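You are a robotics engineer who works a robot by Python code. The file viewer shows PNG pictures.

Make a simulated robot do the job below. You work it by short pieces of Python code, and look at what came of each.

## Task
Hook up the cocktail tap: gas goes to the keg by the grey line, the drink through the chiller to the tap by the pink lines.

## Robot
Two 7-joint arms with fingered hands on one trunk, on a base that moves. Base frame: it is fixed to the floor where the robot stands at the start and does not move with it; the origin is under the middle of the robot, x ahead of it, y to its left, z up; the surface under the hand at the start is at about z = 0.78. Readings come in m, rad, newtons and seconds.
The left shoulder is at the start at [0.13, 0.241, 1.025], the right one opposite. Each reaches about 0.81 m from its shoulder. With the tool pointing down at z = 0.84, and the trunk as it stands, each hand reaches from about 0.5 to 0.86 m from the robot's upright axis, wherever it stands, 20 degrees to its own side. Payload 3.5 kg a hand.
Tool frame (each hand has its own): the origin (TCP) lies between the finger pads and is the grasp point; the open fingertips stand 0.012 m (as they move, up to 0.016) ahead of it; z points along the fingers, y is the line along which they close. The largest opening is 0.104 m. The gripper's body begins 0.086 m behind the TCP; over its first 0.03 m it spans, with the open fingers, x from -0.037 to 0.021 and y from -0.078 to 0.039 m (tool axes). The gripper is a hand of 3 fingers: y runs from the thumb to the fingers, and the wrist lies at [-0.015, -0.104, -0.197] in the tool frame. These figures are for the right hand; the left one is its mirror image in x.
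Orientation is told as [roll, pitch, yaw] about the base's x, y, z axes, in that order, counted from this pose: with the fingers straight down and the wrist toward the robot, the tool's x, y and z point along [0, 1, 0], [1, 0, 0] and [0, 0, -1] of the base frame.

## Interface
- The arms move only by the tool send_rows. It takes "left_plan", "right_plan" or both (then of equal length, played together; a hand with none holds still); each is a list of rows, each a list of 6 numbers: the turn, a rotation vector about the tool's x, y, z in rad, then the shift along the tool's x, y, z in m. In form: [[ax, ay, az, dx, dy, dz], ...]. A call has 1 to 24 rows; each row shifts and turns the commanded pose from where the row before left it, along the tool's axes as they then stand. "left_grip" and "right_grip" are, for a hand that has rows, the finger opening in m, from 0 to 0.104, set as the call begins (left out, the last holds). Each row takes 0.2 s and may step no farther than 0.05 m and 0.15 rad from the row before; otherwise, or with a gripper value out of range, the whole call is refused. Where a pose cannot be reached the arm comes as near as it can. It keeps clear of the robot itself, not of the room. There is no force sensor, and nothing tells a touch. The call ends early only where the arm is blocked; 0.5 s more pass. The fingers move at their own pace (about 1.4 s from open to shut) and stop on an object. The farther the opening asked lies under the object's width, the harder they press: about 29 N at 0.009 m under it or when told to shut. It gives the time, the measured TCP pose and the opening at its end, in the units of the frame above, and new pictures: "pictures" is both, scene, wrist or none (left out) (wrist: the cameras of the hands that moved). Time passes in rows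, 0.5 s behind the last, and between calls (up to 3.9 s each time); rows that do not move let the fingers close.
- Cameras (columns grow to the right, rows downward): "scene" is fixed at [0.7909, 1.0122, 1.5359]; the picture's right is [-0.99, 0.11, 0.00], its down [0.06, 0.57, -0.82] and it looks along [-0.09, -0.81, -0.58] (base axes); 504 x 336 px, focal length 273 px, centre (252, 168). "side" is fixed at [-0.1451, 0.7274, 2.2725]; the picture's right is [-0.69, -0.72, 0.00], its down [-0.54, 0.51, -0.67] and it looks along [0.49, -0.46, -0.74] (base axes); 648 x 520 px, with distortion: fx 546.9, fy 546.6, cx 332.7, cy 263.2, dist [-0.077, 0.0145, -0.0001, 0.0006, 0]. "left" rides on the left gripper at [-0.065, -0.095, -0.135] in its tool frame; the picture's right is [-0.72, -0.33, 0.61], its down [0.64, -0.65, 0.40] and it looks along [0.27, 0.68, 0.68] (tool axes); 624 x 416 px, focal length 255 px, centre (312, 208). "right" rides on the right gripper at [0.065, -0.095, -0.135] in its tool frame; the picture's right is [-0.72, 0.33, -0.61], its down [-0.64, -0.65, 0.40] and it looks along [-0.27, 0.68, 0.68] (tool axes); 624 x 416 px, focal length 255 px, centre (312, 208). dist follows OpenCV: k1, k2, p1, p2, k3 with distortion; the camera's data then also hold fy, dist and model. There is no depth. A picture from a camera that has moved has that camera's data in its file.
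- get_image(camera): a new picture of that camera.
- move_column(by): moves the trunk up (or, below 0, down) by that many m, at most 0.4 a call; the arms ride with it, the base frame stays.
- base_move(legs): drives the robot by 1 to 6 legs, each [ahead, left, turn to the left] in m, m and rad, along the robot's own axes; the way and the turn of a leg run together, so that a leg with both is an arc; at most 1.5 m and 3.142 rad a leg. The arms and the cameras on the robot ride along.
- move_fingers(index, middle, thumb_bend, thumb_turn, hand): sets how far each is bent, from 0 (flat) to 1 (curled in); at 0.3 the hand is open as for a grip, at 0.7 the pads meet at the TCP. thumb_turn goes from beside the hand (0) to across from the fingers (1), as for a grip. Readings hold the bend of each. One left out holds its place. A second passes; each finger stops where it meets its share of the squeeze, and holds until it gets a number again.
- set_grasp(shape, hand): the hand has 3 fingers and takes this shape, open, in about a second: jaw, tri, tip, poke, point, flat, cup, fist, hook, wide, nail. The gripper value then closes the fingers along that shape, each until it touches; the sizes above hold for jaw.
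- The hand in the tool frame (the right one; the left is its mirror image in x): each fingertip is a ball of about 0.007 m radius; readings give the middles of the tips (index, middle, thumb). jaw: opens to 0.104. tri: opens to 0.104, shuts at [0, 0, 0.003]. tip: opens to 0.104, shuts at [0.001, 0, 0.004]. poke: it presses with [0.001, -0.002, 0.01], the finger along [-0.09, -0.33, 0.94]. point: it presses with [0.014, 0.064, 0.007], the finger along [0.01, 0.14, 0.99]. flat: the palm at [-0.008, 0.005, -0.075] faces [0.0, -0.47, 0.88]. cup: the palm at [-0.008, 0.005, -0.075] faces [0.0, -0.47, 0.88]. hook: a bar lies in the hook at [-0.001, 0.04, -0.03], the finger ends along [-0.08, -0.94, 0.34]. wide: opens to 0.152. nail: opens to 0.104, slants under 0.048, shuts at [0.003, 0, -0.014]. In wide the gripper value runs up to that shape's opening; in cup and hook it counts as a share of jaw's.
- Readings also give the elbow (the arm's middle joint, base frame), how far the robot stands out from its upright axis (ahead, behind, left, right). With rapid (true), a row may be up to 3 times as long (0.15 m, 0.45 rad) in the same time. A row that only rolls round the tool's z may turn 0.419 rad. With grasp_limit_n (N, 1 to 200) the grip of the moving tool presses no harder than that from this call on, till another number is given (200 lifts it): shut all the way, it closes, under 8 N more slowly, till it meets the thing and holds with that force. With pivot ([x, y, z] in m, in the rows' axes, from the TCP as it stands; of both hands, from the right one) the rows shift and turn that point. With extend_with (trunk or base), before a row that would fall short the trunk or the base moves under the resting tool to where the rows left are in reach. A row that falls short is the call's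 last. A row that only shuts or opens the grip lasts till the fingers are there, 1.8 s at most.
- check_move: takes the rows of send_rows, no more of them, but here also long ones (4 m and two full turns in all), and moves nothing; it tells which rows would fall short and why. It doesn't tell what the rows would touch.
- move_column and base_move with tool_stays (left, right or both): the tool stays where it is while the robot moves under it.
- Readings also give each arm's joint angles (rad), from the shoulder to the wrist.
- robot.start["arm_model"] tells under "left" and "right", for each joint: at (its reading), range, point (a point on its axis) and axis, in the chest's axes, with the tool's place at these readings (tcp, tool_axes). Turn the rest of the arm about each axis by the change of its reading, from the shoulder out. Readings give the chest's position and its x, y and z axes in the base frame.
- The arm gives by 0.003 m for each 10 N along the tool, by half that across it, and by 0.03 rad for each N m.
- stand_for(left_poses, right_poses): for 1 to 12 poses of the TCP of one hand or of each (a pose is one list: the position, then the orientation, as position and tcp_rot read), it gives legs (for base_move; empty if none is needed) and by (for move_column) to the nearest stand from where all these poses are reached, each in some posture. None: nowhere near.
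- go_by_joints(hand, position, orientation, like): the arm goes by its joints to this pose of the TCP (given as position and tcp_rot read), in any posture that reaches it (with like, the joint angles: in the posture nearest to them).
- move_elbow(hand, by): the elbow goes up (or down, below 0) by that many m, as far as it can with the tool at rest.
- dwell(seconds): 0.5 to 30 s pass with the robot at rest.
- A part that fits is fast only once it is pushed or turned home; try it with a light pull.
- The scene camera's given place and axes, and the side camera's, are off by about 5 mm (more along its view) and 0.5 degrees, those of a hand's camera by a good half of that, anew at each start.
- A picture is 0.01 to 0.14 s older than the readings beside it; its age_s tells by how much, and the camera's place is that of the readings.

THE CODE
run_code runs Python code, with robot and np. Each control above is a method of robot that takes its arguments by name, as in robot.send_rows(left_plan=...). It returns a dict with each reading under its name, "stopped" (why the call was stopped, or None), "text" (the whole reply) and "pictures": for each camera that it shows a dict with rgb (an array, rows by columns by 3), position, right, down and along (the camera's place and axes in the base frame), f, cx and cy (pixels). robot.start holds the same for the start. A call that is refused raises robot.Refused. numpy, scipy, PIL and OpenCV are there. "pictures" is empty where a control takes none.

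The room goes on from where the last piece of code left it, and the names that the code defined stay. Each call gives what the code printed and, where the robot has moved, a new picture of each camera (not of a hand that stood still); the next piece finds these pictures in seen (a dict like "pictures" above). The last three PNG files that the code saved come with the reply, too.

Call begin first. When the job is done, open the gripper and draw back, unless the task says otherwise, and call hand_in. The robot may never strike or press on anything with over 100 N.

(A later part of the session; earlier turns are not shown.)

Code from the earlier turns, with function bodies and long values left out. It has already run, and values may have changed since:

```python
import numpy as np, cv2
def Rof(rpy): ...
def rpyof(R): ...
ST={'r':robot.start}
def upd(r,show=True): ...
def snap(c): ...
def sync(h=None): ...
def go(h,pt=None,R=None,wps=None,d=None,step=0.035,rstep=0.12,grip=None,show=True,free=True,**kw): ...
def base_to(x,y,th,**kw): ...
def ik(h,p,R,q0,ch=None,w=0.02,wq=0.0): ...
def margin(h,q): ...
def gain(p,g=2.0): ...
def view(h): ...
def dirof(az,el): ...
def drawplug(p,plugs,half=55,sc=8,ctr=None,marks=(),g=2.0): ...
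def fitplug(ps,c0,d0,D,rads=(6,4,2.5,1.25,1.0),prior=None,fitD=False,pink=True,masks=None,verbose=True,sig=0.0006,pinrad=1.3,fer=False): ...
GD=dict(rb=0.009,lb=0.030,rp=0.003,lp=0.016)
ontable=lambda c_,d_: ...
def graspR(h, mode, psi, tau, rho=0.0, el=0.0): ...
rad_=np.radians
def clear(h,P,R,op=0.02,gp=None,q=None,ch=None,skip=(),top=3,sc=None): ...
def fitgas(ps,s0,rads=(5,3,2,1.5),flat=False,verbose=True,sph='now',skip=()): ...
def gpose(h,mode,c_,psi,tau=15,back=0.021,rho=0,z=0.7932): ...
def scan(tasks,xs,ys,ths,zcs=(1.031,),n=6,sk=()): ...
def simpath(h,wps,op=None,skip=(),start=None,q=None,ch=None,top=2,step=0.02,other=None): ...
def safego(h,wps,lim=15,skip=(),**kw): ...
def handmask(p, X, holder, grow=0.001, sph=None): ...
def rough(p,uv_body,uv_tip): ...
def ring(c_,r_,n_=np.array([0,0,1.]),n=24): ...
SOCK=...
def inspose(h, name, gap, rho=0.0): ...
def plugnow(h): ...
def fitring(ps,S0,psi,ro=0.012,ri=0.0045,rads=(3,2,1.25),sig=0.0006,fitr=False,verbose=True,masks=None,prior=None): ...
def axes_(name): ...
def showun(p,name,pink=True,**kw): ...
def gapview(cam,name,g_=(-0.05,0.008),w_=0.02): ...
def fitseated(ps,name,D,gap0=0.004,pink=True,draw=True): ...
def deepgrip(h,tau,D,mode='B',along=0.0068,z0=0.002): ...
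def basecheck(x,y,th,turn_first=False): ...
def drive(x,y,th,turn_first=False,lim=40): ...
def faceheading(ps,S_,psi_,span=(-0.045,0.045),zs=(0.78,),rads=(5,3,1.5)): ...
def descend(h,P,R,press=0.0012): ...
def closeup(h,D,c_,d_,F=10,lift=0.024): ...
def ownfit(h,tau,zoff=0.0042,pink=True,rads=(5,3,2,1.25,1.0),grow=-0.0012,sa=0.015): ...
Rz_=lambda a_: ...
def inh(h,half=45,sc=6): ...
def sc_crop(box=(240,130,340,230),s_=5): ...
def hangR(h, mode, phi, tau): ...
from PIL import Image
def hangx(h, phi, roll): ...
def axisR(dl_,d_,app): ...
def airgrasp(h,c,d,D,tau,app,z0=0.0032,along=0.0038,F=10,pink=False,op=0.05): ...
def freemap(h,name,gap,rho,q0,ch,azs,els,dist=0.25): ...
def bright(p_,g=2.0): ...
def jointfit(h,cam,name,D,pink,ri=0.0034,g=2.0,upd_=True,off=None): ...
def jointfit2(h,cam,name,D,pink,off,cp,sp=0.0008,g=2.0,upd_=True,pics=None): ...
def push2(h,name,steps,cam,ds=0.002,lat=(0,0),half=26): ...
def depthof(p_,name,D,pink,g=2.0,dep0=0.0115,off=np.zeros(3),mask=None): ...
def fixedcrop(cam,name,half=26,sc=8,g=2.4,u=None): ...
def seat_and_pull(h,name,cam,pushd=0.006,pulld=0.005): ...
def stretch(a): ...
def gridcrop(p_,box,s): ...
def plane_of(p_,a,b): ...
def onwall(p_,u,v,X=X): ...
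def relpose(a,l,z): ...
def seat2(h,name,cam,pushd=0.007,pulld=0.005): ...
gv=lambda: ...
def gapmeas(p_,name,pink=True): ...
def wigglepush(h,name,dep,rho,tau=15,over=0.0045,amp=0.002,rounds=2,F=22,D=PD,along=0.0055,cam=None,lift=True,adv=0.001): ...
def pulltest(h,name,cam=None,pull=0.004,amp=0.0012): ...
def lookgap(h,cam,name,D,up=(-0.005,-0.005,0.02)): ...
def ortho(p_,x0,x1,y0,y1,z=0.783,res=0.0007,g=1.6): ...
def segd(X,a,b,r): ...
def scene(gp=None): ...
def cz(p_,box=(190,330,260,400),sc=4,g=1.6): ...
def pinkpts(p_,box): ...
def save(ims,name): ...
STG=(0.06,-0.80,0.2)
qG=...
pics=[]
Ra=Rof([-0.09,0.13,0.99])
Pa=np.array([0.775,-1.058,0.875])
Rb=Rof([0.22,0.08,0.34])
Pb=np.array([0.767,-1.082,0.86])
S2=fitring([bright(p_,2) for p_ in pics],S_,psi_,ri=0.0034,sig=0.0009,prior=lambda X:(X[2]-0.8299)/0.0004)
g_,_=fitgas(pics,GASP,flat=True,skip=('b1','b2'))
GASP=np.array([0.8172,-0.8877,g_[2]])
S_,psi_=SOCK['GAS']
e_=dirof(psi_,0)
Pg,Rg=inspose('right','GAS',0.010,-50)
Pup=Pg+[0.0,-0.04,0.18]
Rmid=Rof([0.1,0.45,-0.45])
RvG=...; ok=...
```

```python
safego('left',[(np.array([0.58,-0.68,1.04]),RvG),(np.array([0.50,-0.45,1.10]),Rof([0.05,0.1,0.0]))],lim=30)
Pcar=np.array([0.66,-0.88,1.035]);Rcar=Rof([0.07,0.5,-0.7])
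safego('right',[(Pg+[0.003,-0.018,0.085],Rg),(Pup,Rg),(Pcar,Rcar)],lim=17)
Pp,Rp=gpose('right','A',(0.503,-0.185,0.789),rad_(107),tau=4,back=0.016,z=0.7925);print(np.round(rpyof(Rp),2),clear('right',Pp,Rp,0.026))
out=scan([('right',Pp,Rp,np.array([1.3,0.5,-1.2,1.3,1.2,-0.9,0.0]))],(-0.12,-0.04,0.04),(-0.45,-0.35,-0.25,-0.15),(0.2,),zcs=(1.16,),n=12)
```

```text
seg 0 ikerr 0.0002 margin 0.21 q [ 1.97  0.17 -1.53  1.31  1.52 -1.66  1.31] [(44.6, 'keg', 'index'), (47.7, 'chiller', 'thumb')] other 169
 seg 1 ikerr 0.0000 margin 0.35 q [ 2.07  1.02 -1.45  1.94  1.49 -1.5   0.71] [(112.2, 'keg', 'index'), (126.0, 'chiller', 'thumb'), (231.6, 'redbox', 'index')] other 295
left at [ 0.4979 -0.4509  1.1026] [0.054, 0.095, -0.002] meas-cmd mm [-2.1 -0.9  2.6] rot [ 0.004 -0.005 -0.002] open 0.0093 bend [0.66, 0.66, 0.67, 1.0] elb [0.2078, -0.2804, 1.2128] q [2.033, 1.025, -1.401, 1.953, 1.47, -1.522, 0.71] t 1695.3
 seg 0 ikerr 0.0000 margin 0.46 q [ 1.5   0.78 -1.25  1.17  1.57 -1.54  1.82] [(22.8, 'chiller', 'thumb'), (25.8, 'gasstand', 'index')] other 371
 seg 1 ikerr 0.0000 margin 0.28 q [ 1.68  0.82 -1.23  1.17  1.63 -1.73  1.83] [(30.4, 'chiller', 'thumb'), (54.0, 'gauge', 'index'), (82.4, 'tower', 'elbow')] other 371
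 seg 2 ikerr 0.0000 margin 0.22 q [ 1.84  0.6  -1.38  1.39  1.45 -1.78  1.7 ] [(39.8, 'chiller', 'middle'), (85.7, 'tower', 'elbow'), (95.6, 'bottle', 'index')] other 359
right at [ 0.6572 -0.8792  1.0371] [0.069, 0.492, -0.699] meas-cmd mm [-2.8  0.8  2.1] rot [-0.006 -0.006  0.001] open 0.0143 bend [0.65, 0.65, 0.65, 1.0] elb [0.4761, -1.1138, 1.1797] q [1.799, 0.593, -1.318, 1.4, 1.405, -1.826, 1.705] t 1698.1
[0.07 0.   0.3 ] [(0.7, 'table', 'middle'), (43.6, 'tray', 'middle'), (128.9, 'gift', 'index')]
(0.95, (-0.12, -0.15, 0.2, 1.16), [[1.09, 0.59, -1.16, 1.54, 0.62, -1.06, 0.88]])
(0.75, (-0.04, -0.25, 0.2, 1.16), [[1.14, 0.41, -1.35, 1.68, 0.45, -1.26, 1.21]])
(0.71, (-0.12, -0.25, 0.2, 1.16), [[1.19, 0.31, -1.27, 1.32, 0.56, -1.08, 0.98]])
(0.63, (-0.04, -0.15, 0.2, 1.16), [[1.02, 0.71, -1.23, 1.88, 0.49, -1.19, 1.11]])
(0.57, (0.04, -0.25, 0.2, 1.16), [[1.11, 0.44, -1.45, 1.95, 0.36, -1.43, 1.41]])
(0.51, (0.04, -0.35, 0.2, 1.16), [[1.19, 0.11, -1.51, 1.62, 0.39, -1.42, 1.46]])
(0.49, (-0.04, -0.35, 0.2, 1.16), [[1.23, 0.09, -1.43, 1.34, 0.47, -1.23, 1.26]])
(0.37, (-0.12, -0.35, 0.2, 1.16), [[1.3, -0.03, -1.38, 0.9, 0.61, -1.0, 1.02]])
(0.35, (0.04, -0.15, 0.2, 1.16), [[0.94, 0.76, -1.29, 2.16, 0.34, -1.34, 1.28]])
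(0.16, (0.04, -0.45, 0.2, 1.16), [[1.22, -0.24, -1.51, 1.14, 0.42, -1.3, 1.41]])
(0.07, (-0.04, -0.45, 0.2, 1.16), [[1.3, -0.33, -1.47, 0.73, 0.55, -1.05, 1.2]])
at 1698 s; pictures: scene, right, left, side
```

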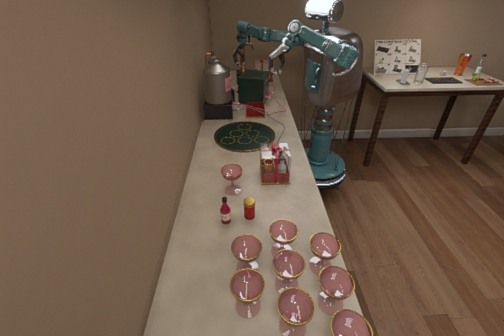

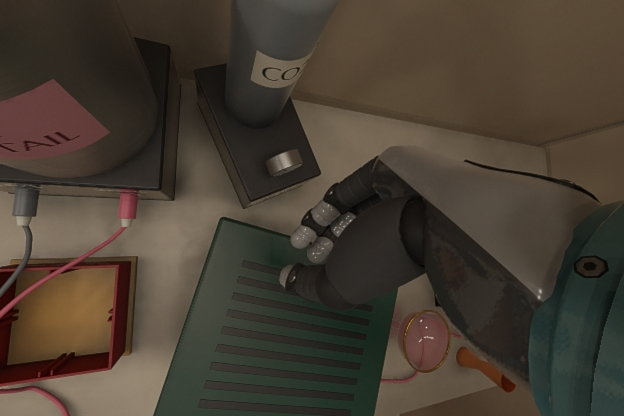

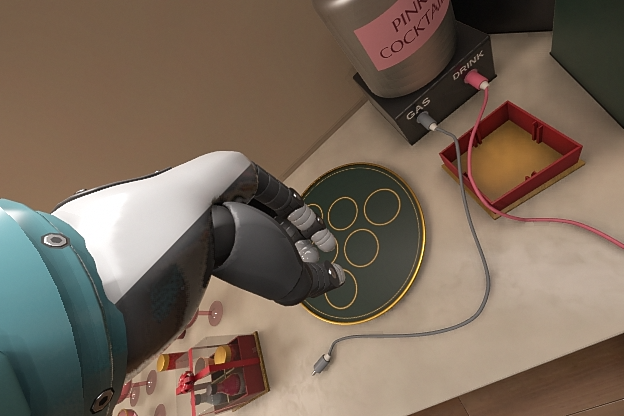

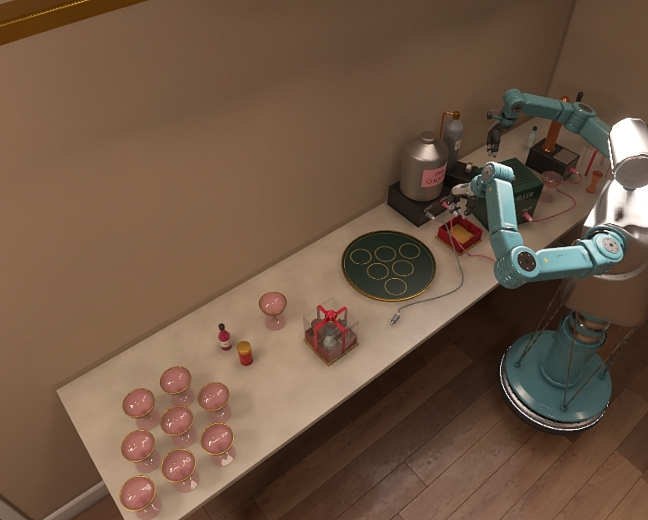

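```python
def RA(psi,rho,tau=4): return graspR('right','A',rad_(psi),rad_(tau),rad_(rho))
print(np.round(rpyof(RA(20.7,-50)),2),np.round(rpyof(Rg),2))
Pc0=np.array([0.61,-0.68,0.935]);Rc0=RA(70,0)
q0,er,_=ik('right',Pc0,Rc0,np.array([1.5,0.3,-1.4,1.5,0.9,-1.4,1.4]));print(np.round(q0,2),er,margin('right',q0).min(),clear('right',Pc0,Rc0,0.014,q=q0,top=3))
WG=[(np.array([0.665,-0.745,1.0]),RA(60,0)),(np.array([0.735,-0.835,0.995]),RA(45,-15)),(np.array([0.725,-0.925,0.975]),RA(28,-40)),(Pg+[0.004,-0.016,0.08],Rg),(Pg,Rg)]
simpath('right',WG,start=(Pc0,Rc0),q=q0,op=0.014,step=0.015,top=3)
```

```text
[ 0.07  0.87 -1.21] [ 0.07  0.87 -1.21]
[ 1.85  0.03 -1.79  1.45  1.09 -1.58  2.03] 2.02431100591668e-05 0.4309736752746902 [(86.0, 'chiller', 'middle'), (87.2, 'redbox', 'middle'), (91.0, 'keg', 'index')]
 seg 0 ikerr 0.0000 margin 0.36 q [ 1.96  0.16 -1.75  1.38  1.18 -1.64  1.94] [(55.8, 'keg', 'index'), (56.0, 'chiller', 'middle'), (95.4, 'redbox', 'middle'), (116.7, 'kegstand', 'index')] other 108
 seg 1 ikerr 0.0000 margin 0.37 q [ 1.9   0.29 -1.68  1.02  1.34 -1.59  1.73] [(23.6, 'chiller', 'middle'), (29.7, 'bottle', 'index'), (54.8, 'keg', 'index'), (123.8, 'kegstand', 'index')] other 175
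 seg 2 ikerr 0.0000 margin 0.42 q [ 1.79  0.6  -1.54  1.    1.62 -1.59  1.74] [(28.9, 'bottle', 'index'), (31.9, 'chiller', 'thumb'), (48.1, 'gauge', 'index')] other 338
 seg 3 ikerr 0.0000 margin 0.45 q [ 1.63  0.79 -1.5   1.18  1.71 -1.43  1.82] [(29.8, 'chiller', 'thumb'), (35.2, 'gauge', 'index'), (40.4, 'gasstand', 'index'), (49.1, 'bottle', 'camera')] other 371
 seg 4 ikerr 0.0000 margin 0.60 q [ 1.48  0.73 -1.52  1.12  1.67 -1.27  1.8 ] [(20.5, 'chiller', 'thumb'), (25.5, 'gasstand', 'index'), (25.6, 'rack', 'middle'), (47.5, 'gauge', 'index')] other 371
at 1698 s; pictures: none, as the robot has not moved
```

```python
WG=[(np.array([0.665,-0.745,1.008]),RA(60,0)),(np.array([0.733,-0.835,1.003]),RA(45,-15)),(np.array([0.725,-0.925,0.978]),RA(28,-40))]
safego('right',[(np.array([0.62,-0.74,1.04]),RA(60,-5)),(Pc0+[0,0,0.04],Rc0)],lim=25)
STQ=(-0.07,-0.30,0.2)
if drive(*STQ):
    sync()
    if safego('right',[(Pp+[0.0,-0.02,0.065],Rp)],lim=25,grip=0.027):
        pr=view('right');Image.fromarray(cz(pr,(190,370,180,400),4)).save('a.png')
```

```text
seg 0 ikerr 0.0000 margin 0.17 q [ 1.93  0.2  -1.53  1.49  1.21 -1.84  1.96] [(51.7, 'chiller', 'middle'), (92.8, 'keg', 'index'), (99.4, 'bottle', 'index')] other 151
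 seg 1 ikerr 0.0000 margin 0.20 q [ 1.85  0.05 -1.66  1.45  1.07 -1.68  1.95] [(71.4, 'chiller', 'middle'), (88.5, 'keg', 'index')] other 96
right at [ 0.6124 -0.6797  0.9771] [0.072, -0.002, -0.356] meas-cmd mm [2.4 0.3 2.1] rot [ 0.001 -0.003 -0.007] open 0.0144 bend [0.65, 0.65, 0.65, 1.0] elb [0.4758, -0.9473, 1.1952] q [1.89, 0.04, -1.705, 1.431, 1.11, -1.646, 1.962] t 1700.2
base path [(89, 'keg'), (93, 'chiller'), (129, 'redbox')]
t 1703.5 stopped None base [-0.072, -0.301, 0.207] trunk [-0.252, 0.502]
  left [0.3667, 0.0531, 1.1023] [0.054, 0.096, 0.003] open 0.0093 elb [0.076, 0.2219, 1.2132] q [2.042, 1.021, -1.41, 1.951, 1.471, -1.52, 0.712]
  right [0.482, -0.1748, 0.9769] [0.072, 0.001, -0.35] open 0.0144 elb [0.3472, -0.4448, 1.1949] q [1.89, 0.042, -1.703, 1.433, 1.11, -1.646, 1.963]
 seg 0 ikerr 0.0000 margin 0.44 q [ 1.71  0.31 -1.86  1.58  0.87 -1.05  1.49] [(65.7, 'table', 'middle'), (68.9, 'tray', 'middle'), (146.6, 'gift', 'index')] other 110
right at [ 0.5023 -0.207   0.8591] [0.068, -0.003, 0.293] meas-cmd mm [-1.  -1.   1.6] rot [-0.001 -0.003 -0.004] open 0.0275 bend [0.6, 0.59, 0.59, 1.0] elb [0.3595, -0.5276, 1.1402] q [1.721, 0.314, -1.873, 1.588, 0.867, -1.044, 1.501] t 1705.3
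at 1705 s; pictures: scene, right, left, side, a.png
```

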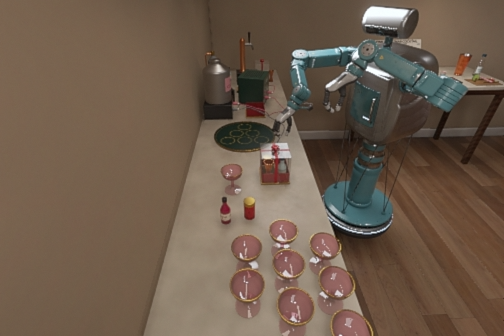

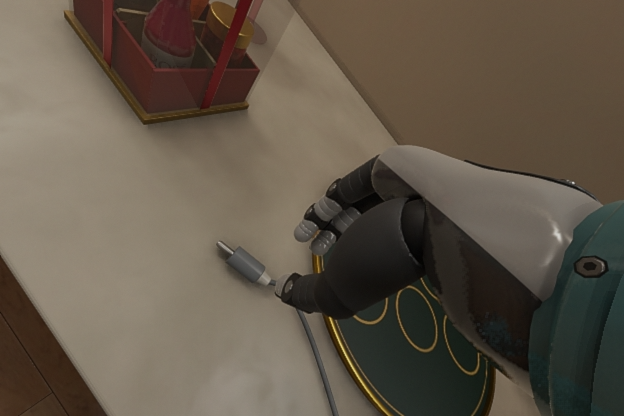

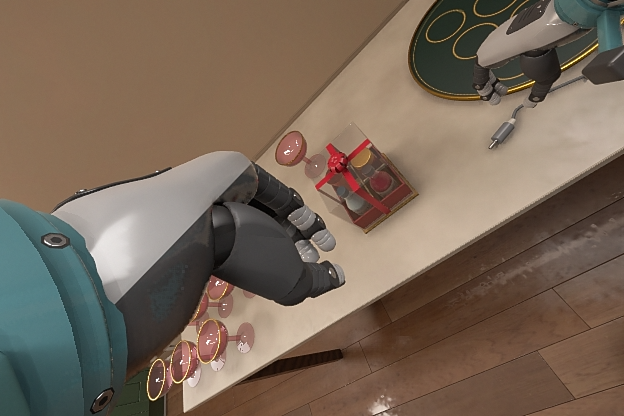

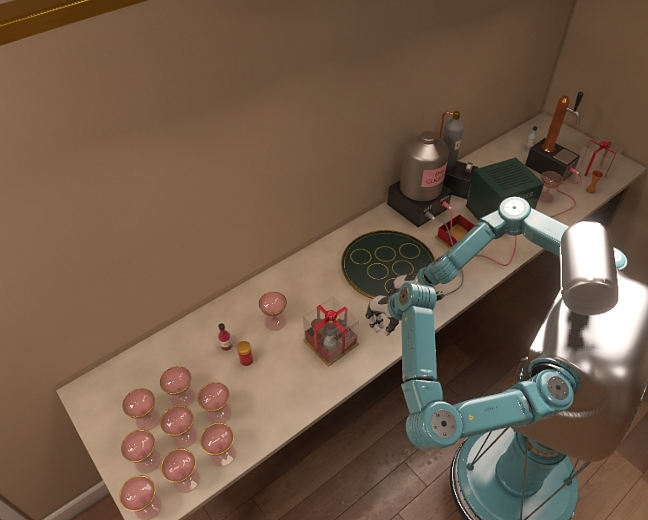

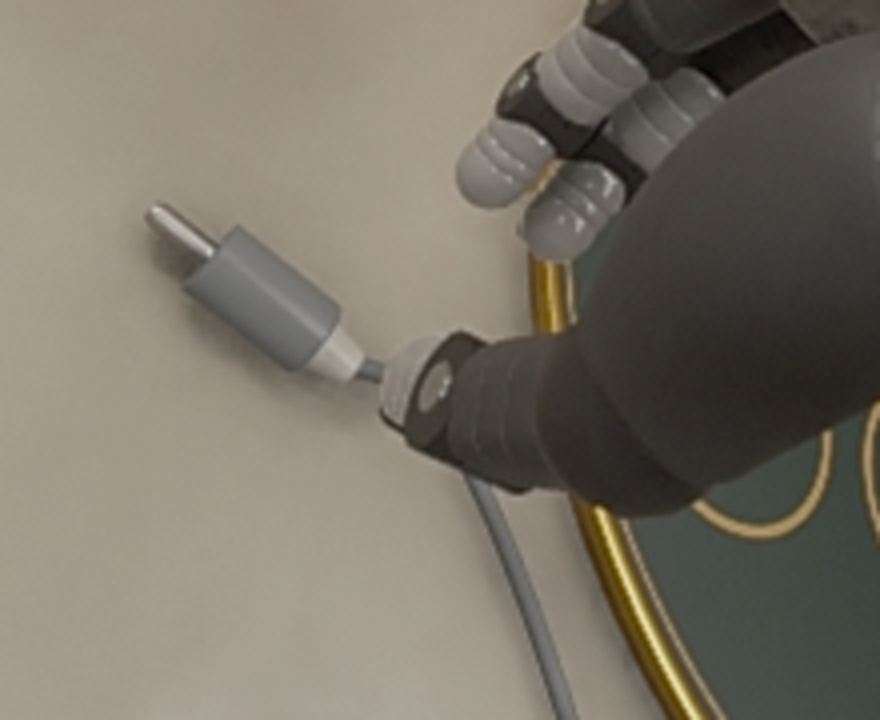

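```python
c_,d_=rough(pr,(246,265),(218,243))
c_,d_,_=fitplug([pr],c_,d_,GD,prior=ontable,fer=True,pink=False,masks=[handmask(pr,c_,'right')])
psi=np.arctan2(d_[1],d_[0]);print(c_,np.degrees(psi));im0=drawplug(pr,[(c_,d_,GD)],half=45,sc=8,g=1.5)
if abs(np.degrees(psi)-107)<10 and np.linalg.norm(c_[:2]-[0.503,-0.185])<0.02:
    Pp,Rp=gpose('right','A',c_,psi,tau=3,back=0.0145,z=0.7925)
    descend('right',Pp,Rp)
    p3=view('right');m=handmask(p3,c_,'right',grow=0.0)
    c3,d3,_=fitplug([p3],c_,d_,GD,prior=ontable,fer=True,pink=False,masks=[m])
    print('in tool',np.round(p3['R'].T@(c3-p3['P'])*1000,1),np.round(p3['R'].T@d3,3))
    save([im0,drawplug(p3,[(c3,d3,GD)],half=45,sc=8,g=1.5)],'a.png')
else: save([im0],'a.png')
```

```text
plug c [ 0.5051 -0.1879  0.7887] az/el deg [102.7  -0. ] n [(52, 7)] med px 0.13  
[ 0.5051 -0.1879  0.7887] 102.67739993518322
  at [ 1.3 -0.  -0.7] cmd z 0.7930
  at [ 0.2  0.9 -0.5] cmd z 0.7915
  at [ 0.   1.  -0.9] cmd z 0.7900
plug c [ 0.5041 -0.1873  0.7891] az/el deg [106.   -0.1] n [(37, 16)] med px 0.21  
in tool [-0.4 -1.   1.9] [ 0.997 -0.057  0.051]
at 1711 s; pictures: scene, right, side, a.png
```

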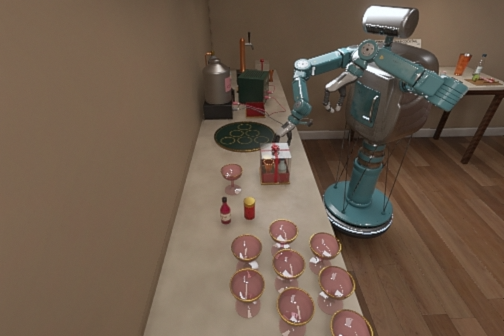

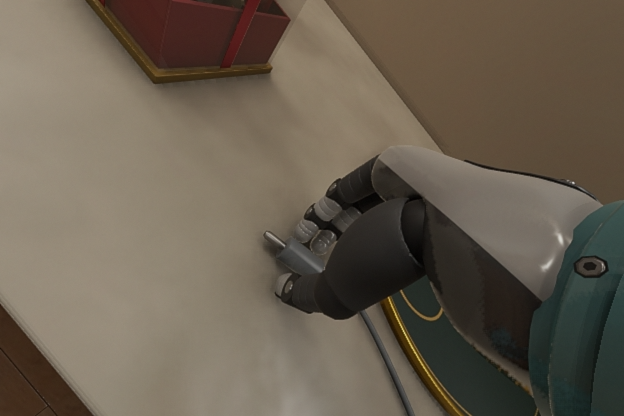

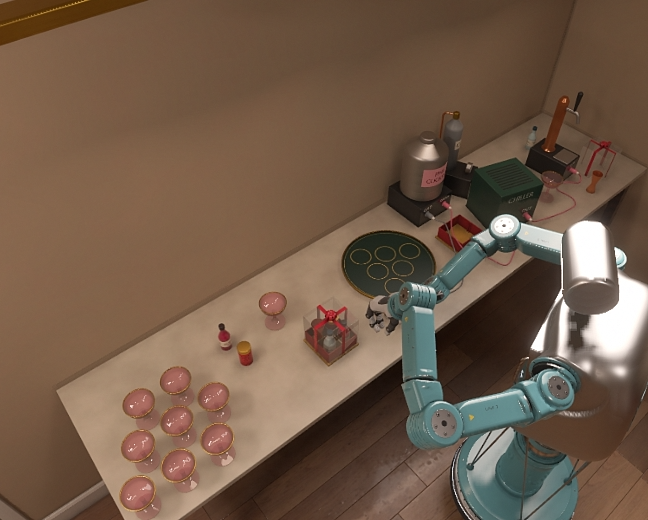

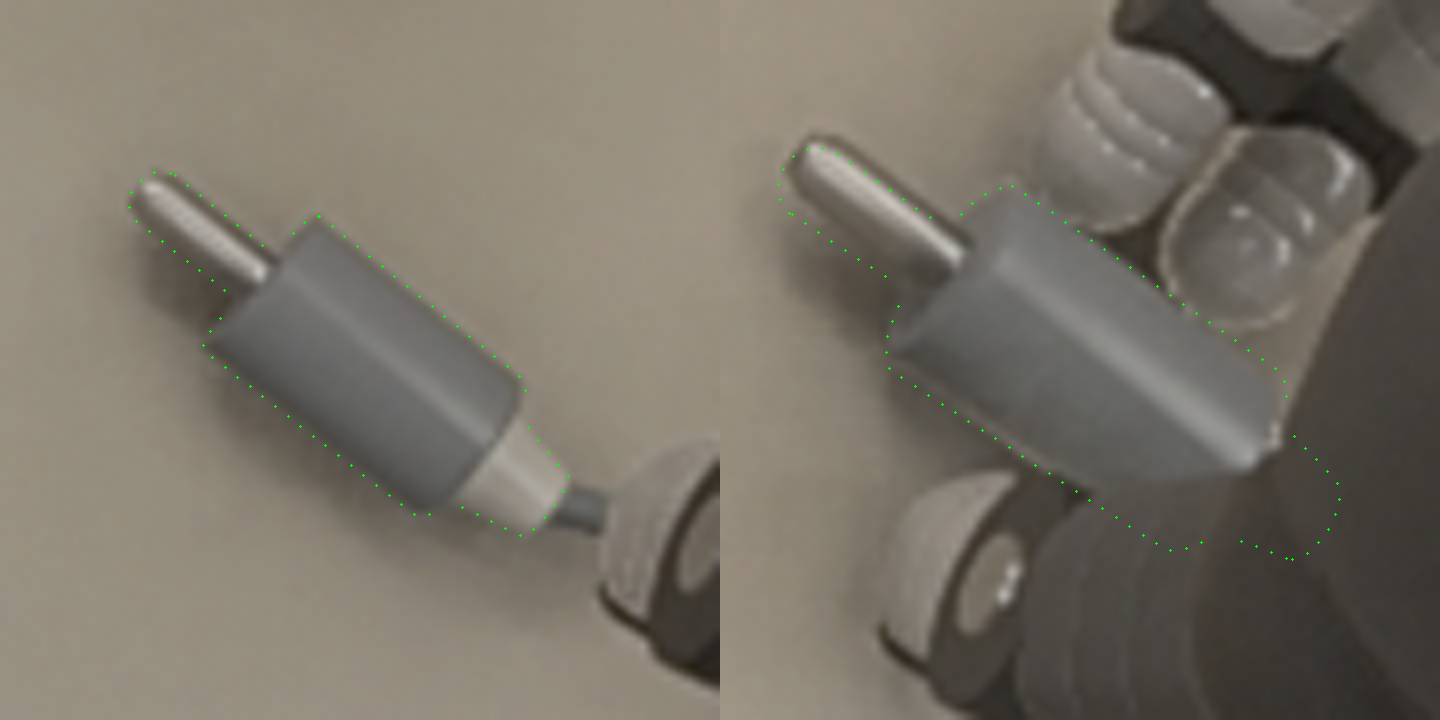

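```python
go('right',d=[0,0,0.002],show=True,free=False)
closeup('right',GD,np.array([0.5046,-0.1876,0.789]),dirof(rad_(103.5),0),F=8,lift=0.024)
im=ownfit('right',3,zoff=0.0032,pink=False);save([im],'a.png')
```

```text
right at [ 0.5047 -0.186   0.7912] [0.051, -0.006, 0.225] meas-cmd mm [ 0.5  0.6 -0.8] rot [ 0.    -0.006  0.004] open 0.028 bend [0.6, 0.6, 0.59, 1.0] elb [0.3512, -0.4899, 1.0965] q [1.576, 0.175, -1.915, 1.384, 0.754, -1.021, 1.593] t 1711.1
expected [-1.3 -0.5  1.8] [ 0.999 -0.011  0.05 ]
right at [ 0.5046 -0.1861  0.7927] [0.053, -0.003, 0.226] meas-cmd mm [0.4 0.5 0.7] rot [ 0.001 -0.003  0.005] open 0.0161 bend [0.65, 0.65, 0.63, 1.0] elb [0.3512, -0.4899, 1.0965] q [1.576, 0.175, -1.913, 1.384, 0.759, -1.021, 1.592] t 1711.8
  tips [[0.0064, 0.013, 0.0039], [-0.0105, 0.0138, 0.0047], [-0.0003, -0.017, 0.0029]]
right at [ 0.5054 -0.1856  0.8154] [0.053, -0.003, 0.224] meas-cmd mm [ 1.2  1.  -0.6] rot [ 0.001 -0.003  0.003] open 0.0153 bend [0.66, 0.66, 0.63, 1.0] elb [0.3551, -0.4925, 1.1073] q [1.613, 0.192, -1.885, 1.429, 0.791, -1.061, 1.573] t 1713.5
0.0153 [[0.0061, 0.0116, 0.0046], [-0.0117, 0.0133, 0.0034], [0.0004, -0.0163, 0.0029]]
plug c [-0.0015 -0.0012  0.0035] az/el deg [-1.5  2.8] n [(35, 28)] med px 0.13  
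in hand c [-1.5 -1.2  3.5] d [ 0.998 -0.027  0.05 ] tip [29.4 -2.1  5. ]
at 1714 s; pictures: scene, right, side, p.png, a.png
```

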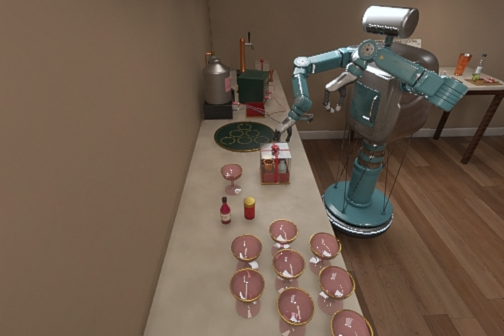

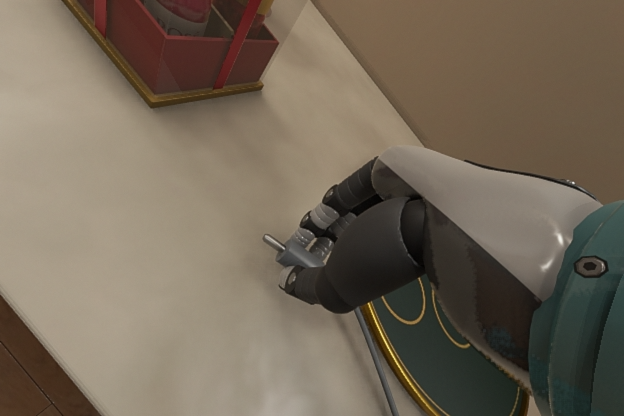

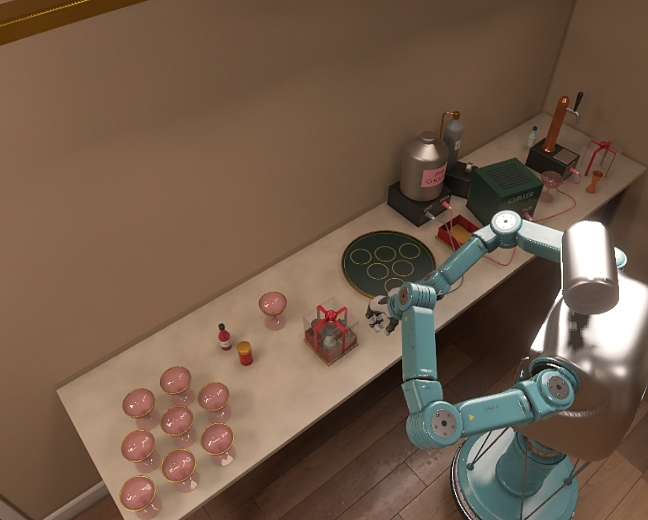

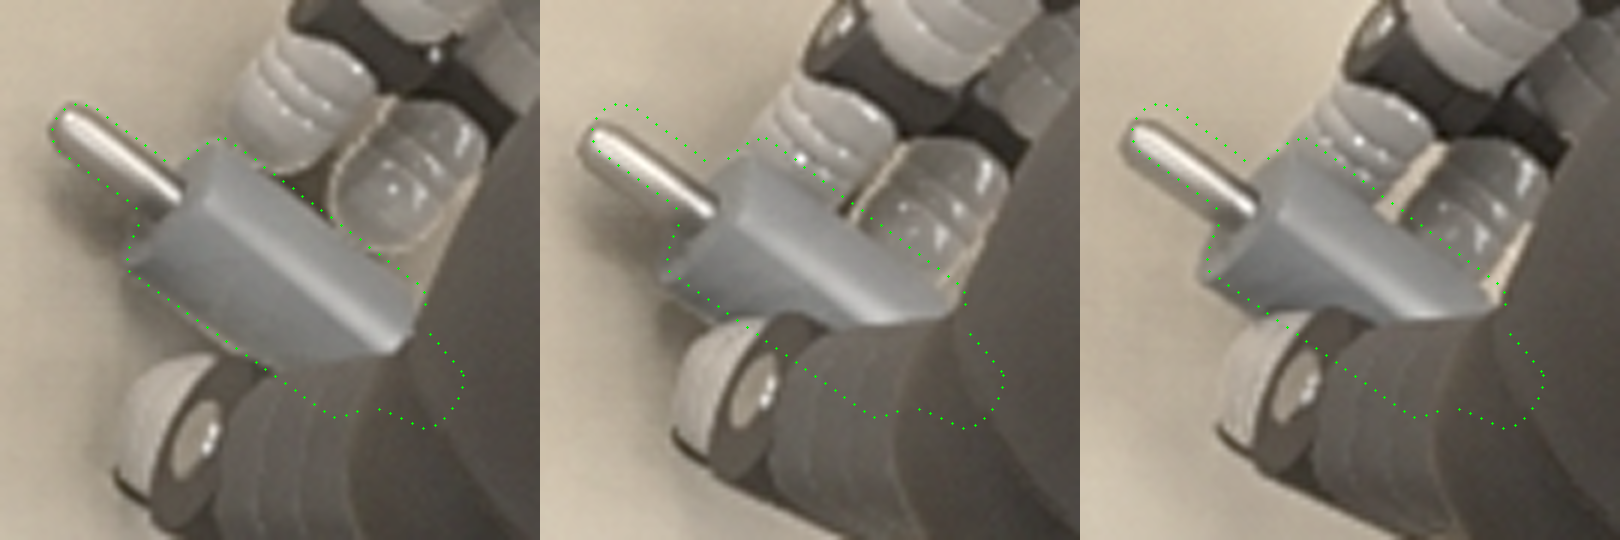

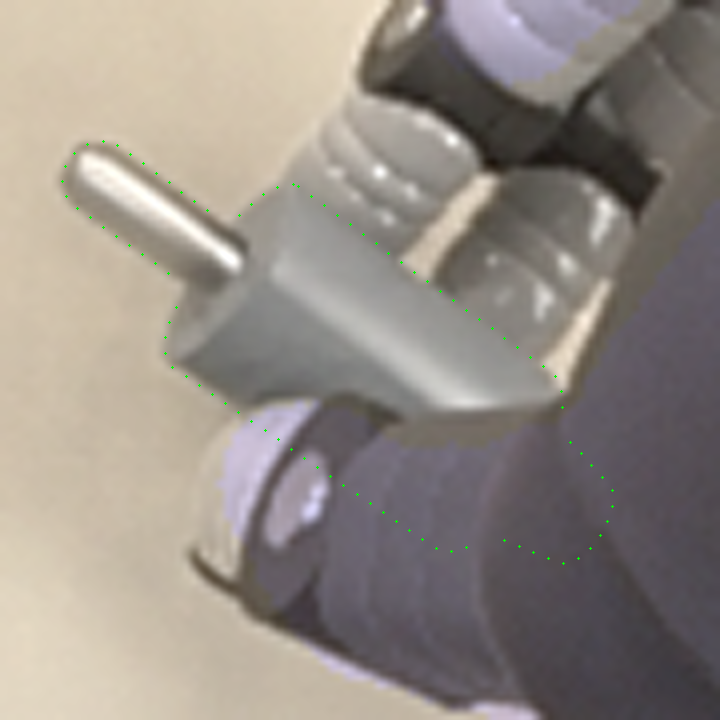

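```python
bx,by,bh=ST['r']['robot x, y, heading']
go('right',Pc0+[bx-STG[0],by-STG[1]-0.01,0],Rc0,step=0.03,rstep=0.14,show=False)
base_to(*STG);sync()
im0=ownfit('right',3,zoff=0.0034,pink=False,sa=0.04)
if ST['r']['right_opening']>0.009:
    safego('right',WG[:2],lim=18,step=0.025)
    im1=ownfit('right',3,zoff=0.0034,pink=False,sa=0.04);pl=view('left')
    save([im0,im1],'a.png');Image.fromarray(gain(pl,1.8)).save('b.png')
```

```text
t 1718.2 stopped None base [0.0554, -0.7943, 0.198] trunk [-0.253, 0.501]
  left [0.4953, -0.4438, 1.1021] [0.054, 0.095, -0.002] open 0.0093 elb [0.2084, -0.271, 1.2117] q [2.039, 1.023, -1.412, 1.951, 1.47, -1.518, 0.712]
  right [0.6048, -0.6875, 0.9347] [0.068, 0.007, -0.353] open 0.0152 elb [0.4806, -0.9518, 1.1622] q [1.785, 0.094, -1.71, 1.51, 1.012, -1.644, 2.004]
plug c [-0.0013 -0.0011  0.0035] az/el deg [-1.1  3.4] n [(35, 29)] med px 0.14  
in hand c [-1.3 -1.1  3.5] d [ 0.998 -0.019  0.059] tip [29.6 -1.7  5.4]
 seg 0 ikerr 0.0000 margin 0.31 q [ 1.91  0.2  -1.66  1.39  1.12 -1.7   1.9 ] [(55.7, 'keg', 'index'), (59.6, 'chiller', 'middle')] other 122
 seg 1 ikerr 0.0001 margin 0.32 q [ 1.87  0.31 -1.59  1.02  1.28 -1.64  1.7 ] [(29.2, 'chiller', 'middle'), (31.6, 'bottle', 'index'), (55.1, 'keg', 'index')] other 188
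right at [ 0.7343 -0.8324  1.003 ] [0.067, 0.262, -0.785] meas-cmd mm [1.3 2.6 0. ] rot [-0.002  0.002  0.001] open 0.0148 bend [0.66, 0.66, 0.63, 1.0] elb [0.4848, -1.0186, 1.19] q [1.85, 0.302, -1.539, 1.004, 1.236, -1.663, 1.681] t 1720.7
plug c [-0.001  -0.0018  0.003 ] az/el deg [0.9 1.6] n [(41, 21)] med px 0.13  
in hand c [-1.  -1.8  3. ] d [0.999 0.016 0.028] tip [30.  -1.3  3.8]
at 1721 s; pictures: scene, right, left, side, a.png, b.png
```

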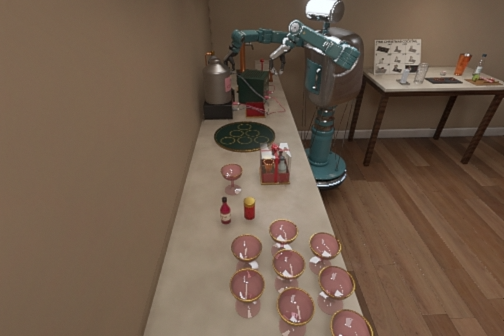

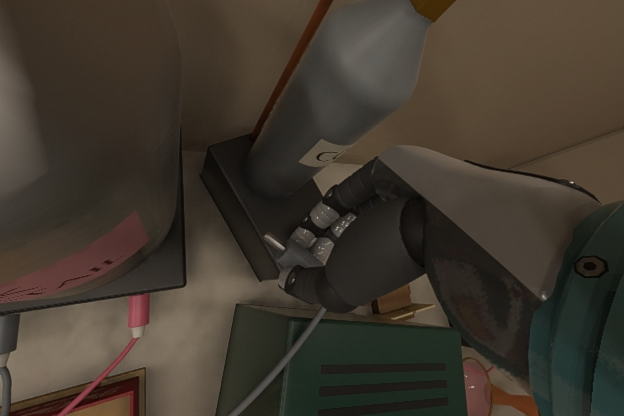

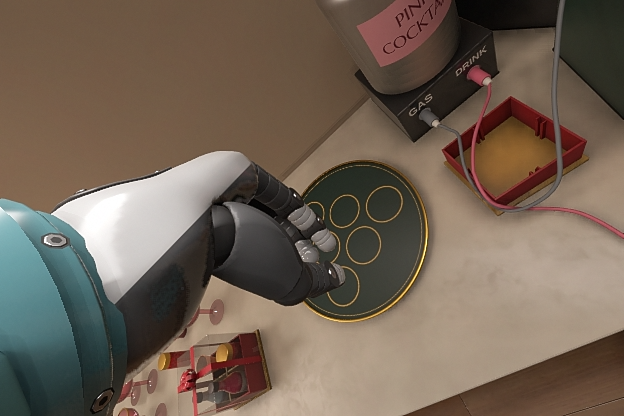

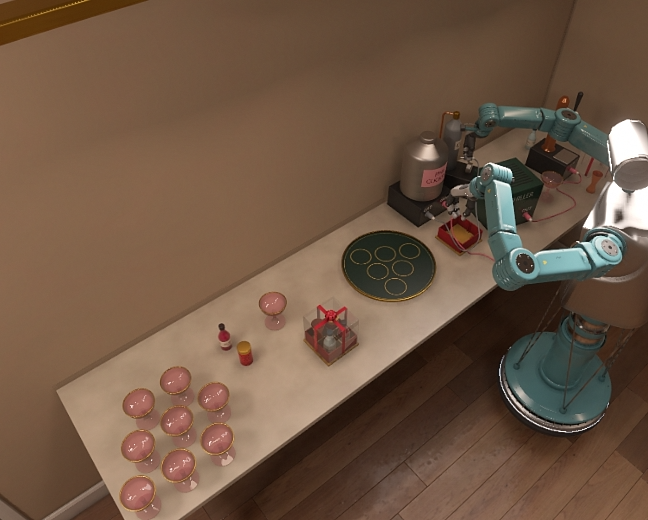

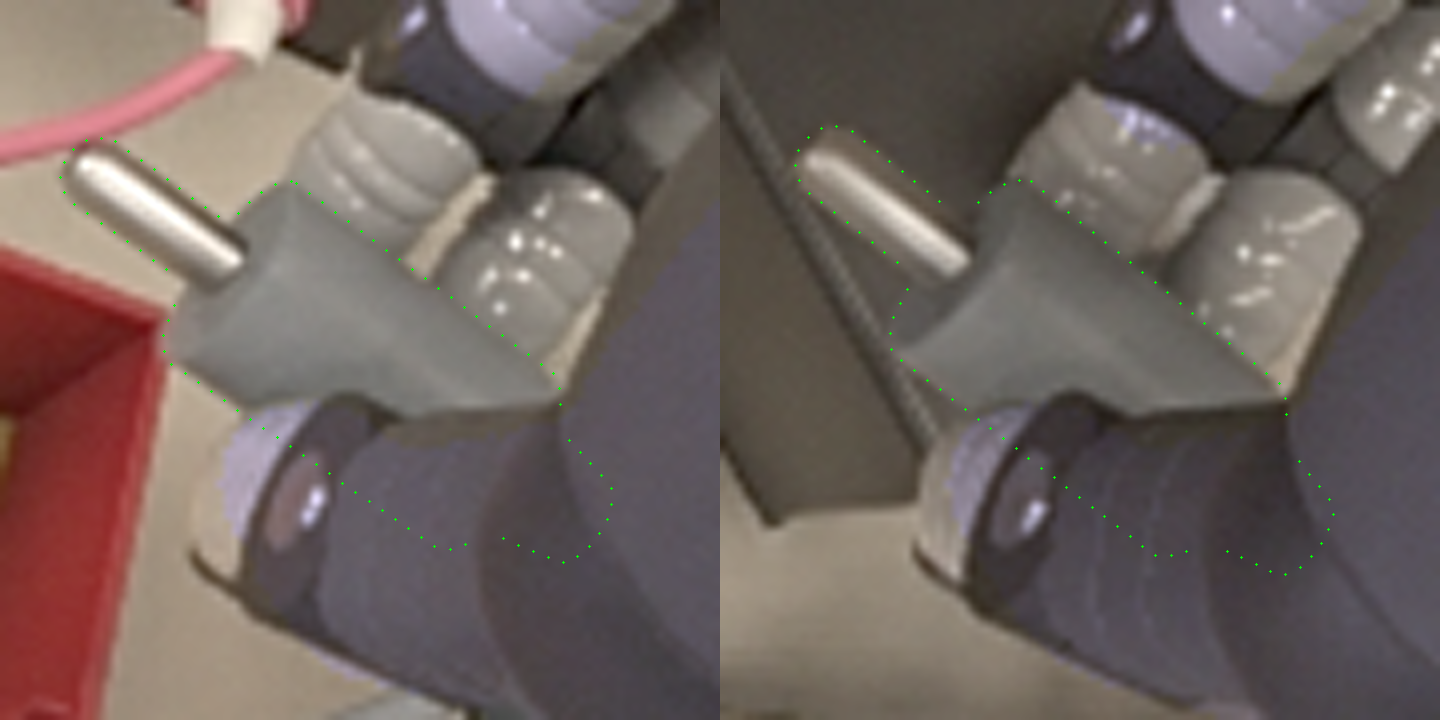

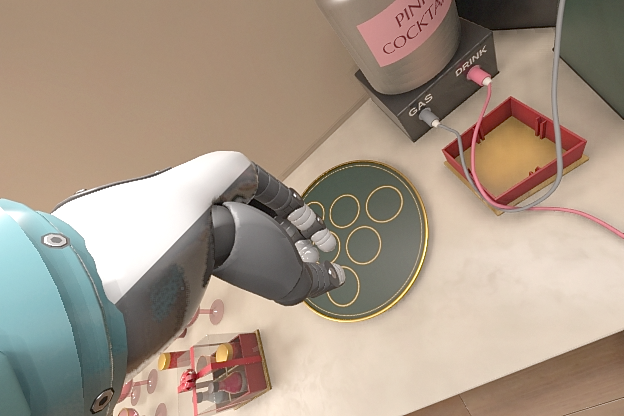

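```python
sc=scene();sk=[k for k in sc if k not in('chiller','gasstand','bottle','gauge','keg','kegstand','table','rack','plugDRINK')]
qn=np.array(ST['r']['right_joint angles'])
for F in([0.728,-0.83,0.955],[0.728,-0.84,0.94],[0.72,-0.87,0.935],[0.71,-0.90,0.925],[0.70,-0.925,0.905]):
    best=[]
    for ps_ in(10,25,40,55,70):
        for rho in(-50,-35,-20,-5,10):
            for tau in(-20,-8,4):
                R=RA(ps_,rho,tau);P=np.array(F)+0.028*R[:,0]
                tip=P+0.031*R[:,0];ct=min(f(tip[None])[0] for k,f in sc.items() if k not in sk)-0.003
                cl=clear('right',P,R,0.015,skip=sk,top=1,sc=sc)[0]
                best.append((min(cl[0],round(ct*1000,1)),cl[1:],ps_,rho,tau))
    best.sort(reverse=True);print(F,best[:5])
```

```text
[0.728, -0.83, 0.955] [(31.7, ('keg', 'palm'), 55, 10, -8), (np.float64(31.5), ('chiller', 'thumb'), 55, 10, 4), (np.float64(31.5), ('chiller', 'thumb'), 55, -5, 4), (30.2, ('chiller', 'thumb'), 70, -5, 4), (29.9, ('keg', 'index'), 70, 10, -8)]
[0.728, -0.84, 0.94] [(31.4, ('chiller', 'thumb'), 55, 10, -8), (27.6, ('chiller', 'thumb'), 55, -5, 4), (27.2, ('gauge', 'middle'), 10, -20, 4), (27.0, ('chiller', 'thumb'), 55, 10, 4), (24.2, ('keg', 'palm'), 70, 10, -20)]
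[0.72, -0.87, 0.935] [(16.4, ('chiller', 'thumb'), 40, -5, 4), (15.7, ('chiller', 'thumb'), 55, -20, 4), (15.0, ('gauge', 'middle'), 40, -20, 4), (14.1, ('bottle', 'index'), 55, -20, -8), (13.2, ('gauge', 'middle'), 25, -20, 4)]
[0.71, -0.9, 0.925] [(6.9, ('gauge', 'index'), 25, 10, 4), (4.8, ('chiller', 'thumb'), 55, -5, 4), (4.3, ('gauge', 'index'), 55, -5, -8), (3.8, ('gauge', 'middle'), 55, -20, 4), (3.4, ('gauge', 'index'), 40, -5, 4)]
[0.7, -0.925, 0.905] [(np.float64(0.8), ('gauge', 'index'), 40, -5, 4), (np.float64(-0.3), ('gauge', 'index'), 40, 10, -8), (-0.4, ('gauge', 'index'), 55, -5, 4), (-1.4, ('gauge', 'index'), 40, -20, 4), (-2.8, ('chiller', 'thumb'), 40, 10, 4)]
at 1721 s; pictures: none, as the robot has not moved
```

```python
def fw(F,ps_,rho,tau=4):
    R=RA(ps_,rho,tau);return (np.array(F)+0.028*R[:,0],R)
W2=[fw([0.728,-0.84,0.945],50,-5),fw([0.72,-0.88,0.948],42,-17),fw([0.70,-0.935,0.95],30,-38),fw([0.69,-0.965,0.935],24,-48)]
for P,R in W2: print(np.round(P,3),round(1000*min(f((P+0.031*R[:,0])[None])[0] for k,f in sc.items()),1))
if safego('right',W2,lim=17,step=0.02):
    im1=ownfit('right',3,zoff=0.0034,pink=False,sa=0.04);pl=view('left')
    save([im1,gain(pl,1.8)],'a.png')
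```

```text
[ 0.746 -0.819  0.947] 43.5
[ 0.741 -0.862  0.95 ] 55.2
[ 0.725 -0.922  0.952] 41.2
[ 0.716 -0.955  0.936] 30.4
 seg 0 ikerr 0.0000 margin 0.38 q [ 1.78  0.26 -1.65  1.07  1.07 -1.55  1.75] [(29.0, 'chiller', 'thumb'), (31.1, 'keg', 'camera'), (31.6, 'bottle', 'index')] other 287
 seg 1 ikerr 0.0000 margin 0.43 q [ 1.76  0.38 -1.56  1.04  1.23 -1.58  1.72] [(21.4, 'chiller', 'thumb'), (22.8, 'bottle', 'index'), (25.2, 'gauge', 'middle')] other 310
 seg 2 ikerr 0.0000 margin 0.40 q [ 1.7   0.59 -1.42  1.01  1.49 -1.61  1.7 ] [(21.9, 'gauge', 'index'), (29.0, 'chiller', 'thumb'), (37.2, 'bottle', 'camera')] other 371
 seg 3 ikerr 0.0000 margin 0.41 q [ 1.62  0.71 -1.36  1.01  1.61 -1.57  1.69] [(26.6, 'gauge', 'index'), (42.9, 'chiller', 'thumb')] other 371
right at [ 0.7166 -0.9553  0.9366] [0.071, 0.838, -1.154] meas-cmd mm [ 0.5 -0.3  0.3] rot [ 0.001 -0.001 -0.003] open 0.0091 bend [0.7, 0.68, 0.66, 1.0] elb [0.4575, -1.1337, 1.1276] q [1.602, 0.7, -1.326, 0.988, 1.585, -1.576, 1.677] t 1723.7
plug c [-0.0028 -0.0001  0.0033] az/el deg [2.8 3.4] n [(13, 0)] med px 0.18  
in hand c [-2.8 -0.1  3.3] d [0.997 0.049 0.059] tip [28.1  1.4  5.1]
at 1724 s; pictures: scene, right, side, a.png
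```

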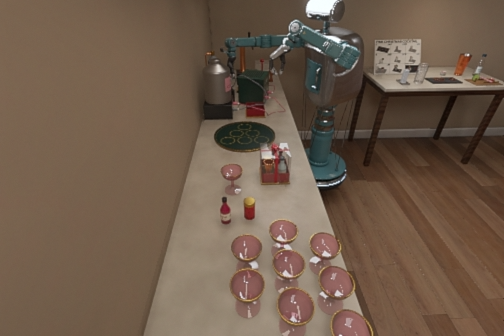

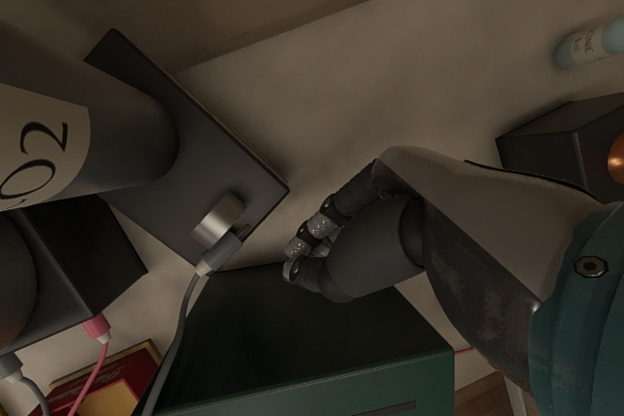

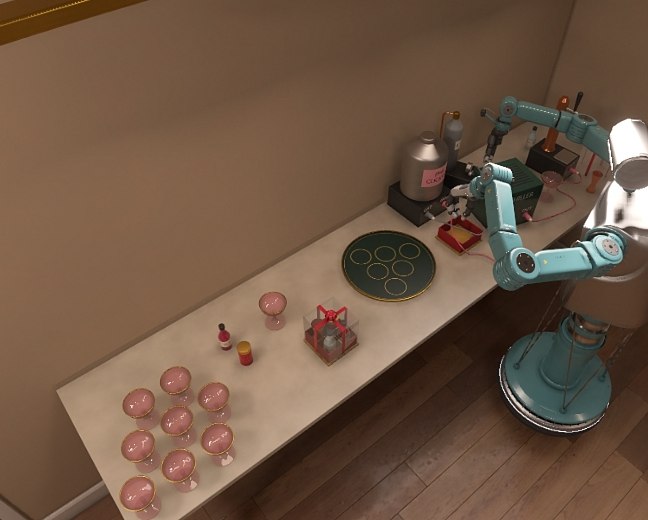

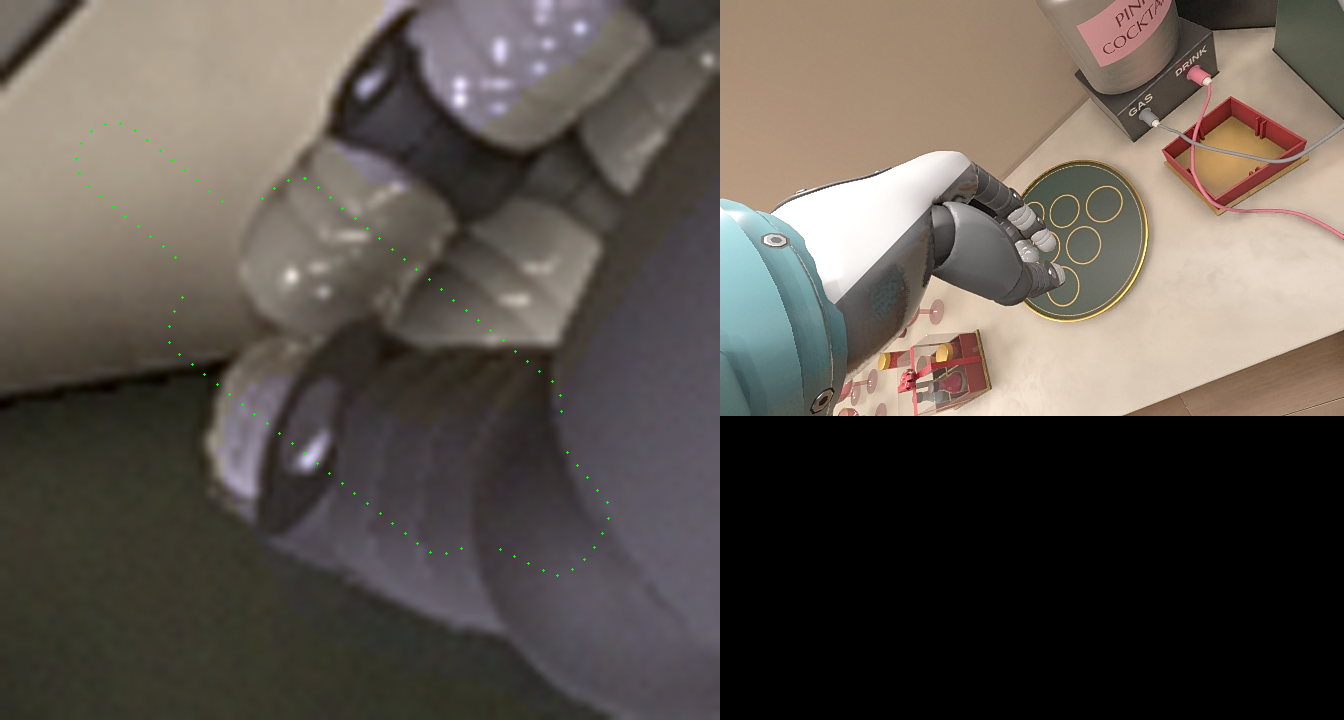

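```python
upd(robot.dwell(seconds=1.0),False)
pr=view('right');pl=view('left');psn=snap('scene')
save([cz(pr,(170,416,0,330),3,2.2),cz(pl,(0,260,380,624),3,1.6)],'a.png')
Image.fromarray(cv2.resize(gain(psn,2.0)[50:140,195:305],None,fx=9,fy=9,interpolation=cv2.INTER_CUBIC)).save('b.png')
```

```text
at 1726 s; pictures: scene, side, a.png, b.png
```

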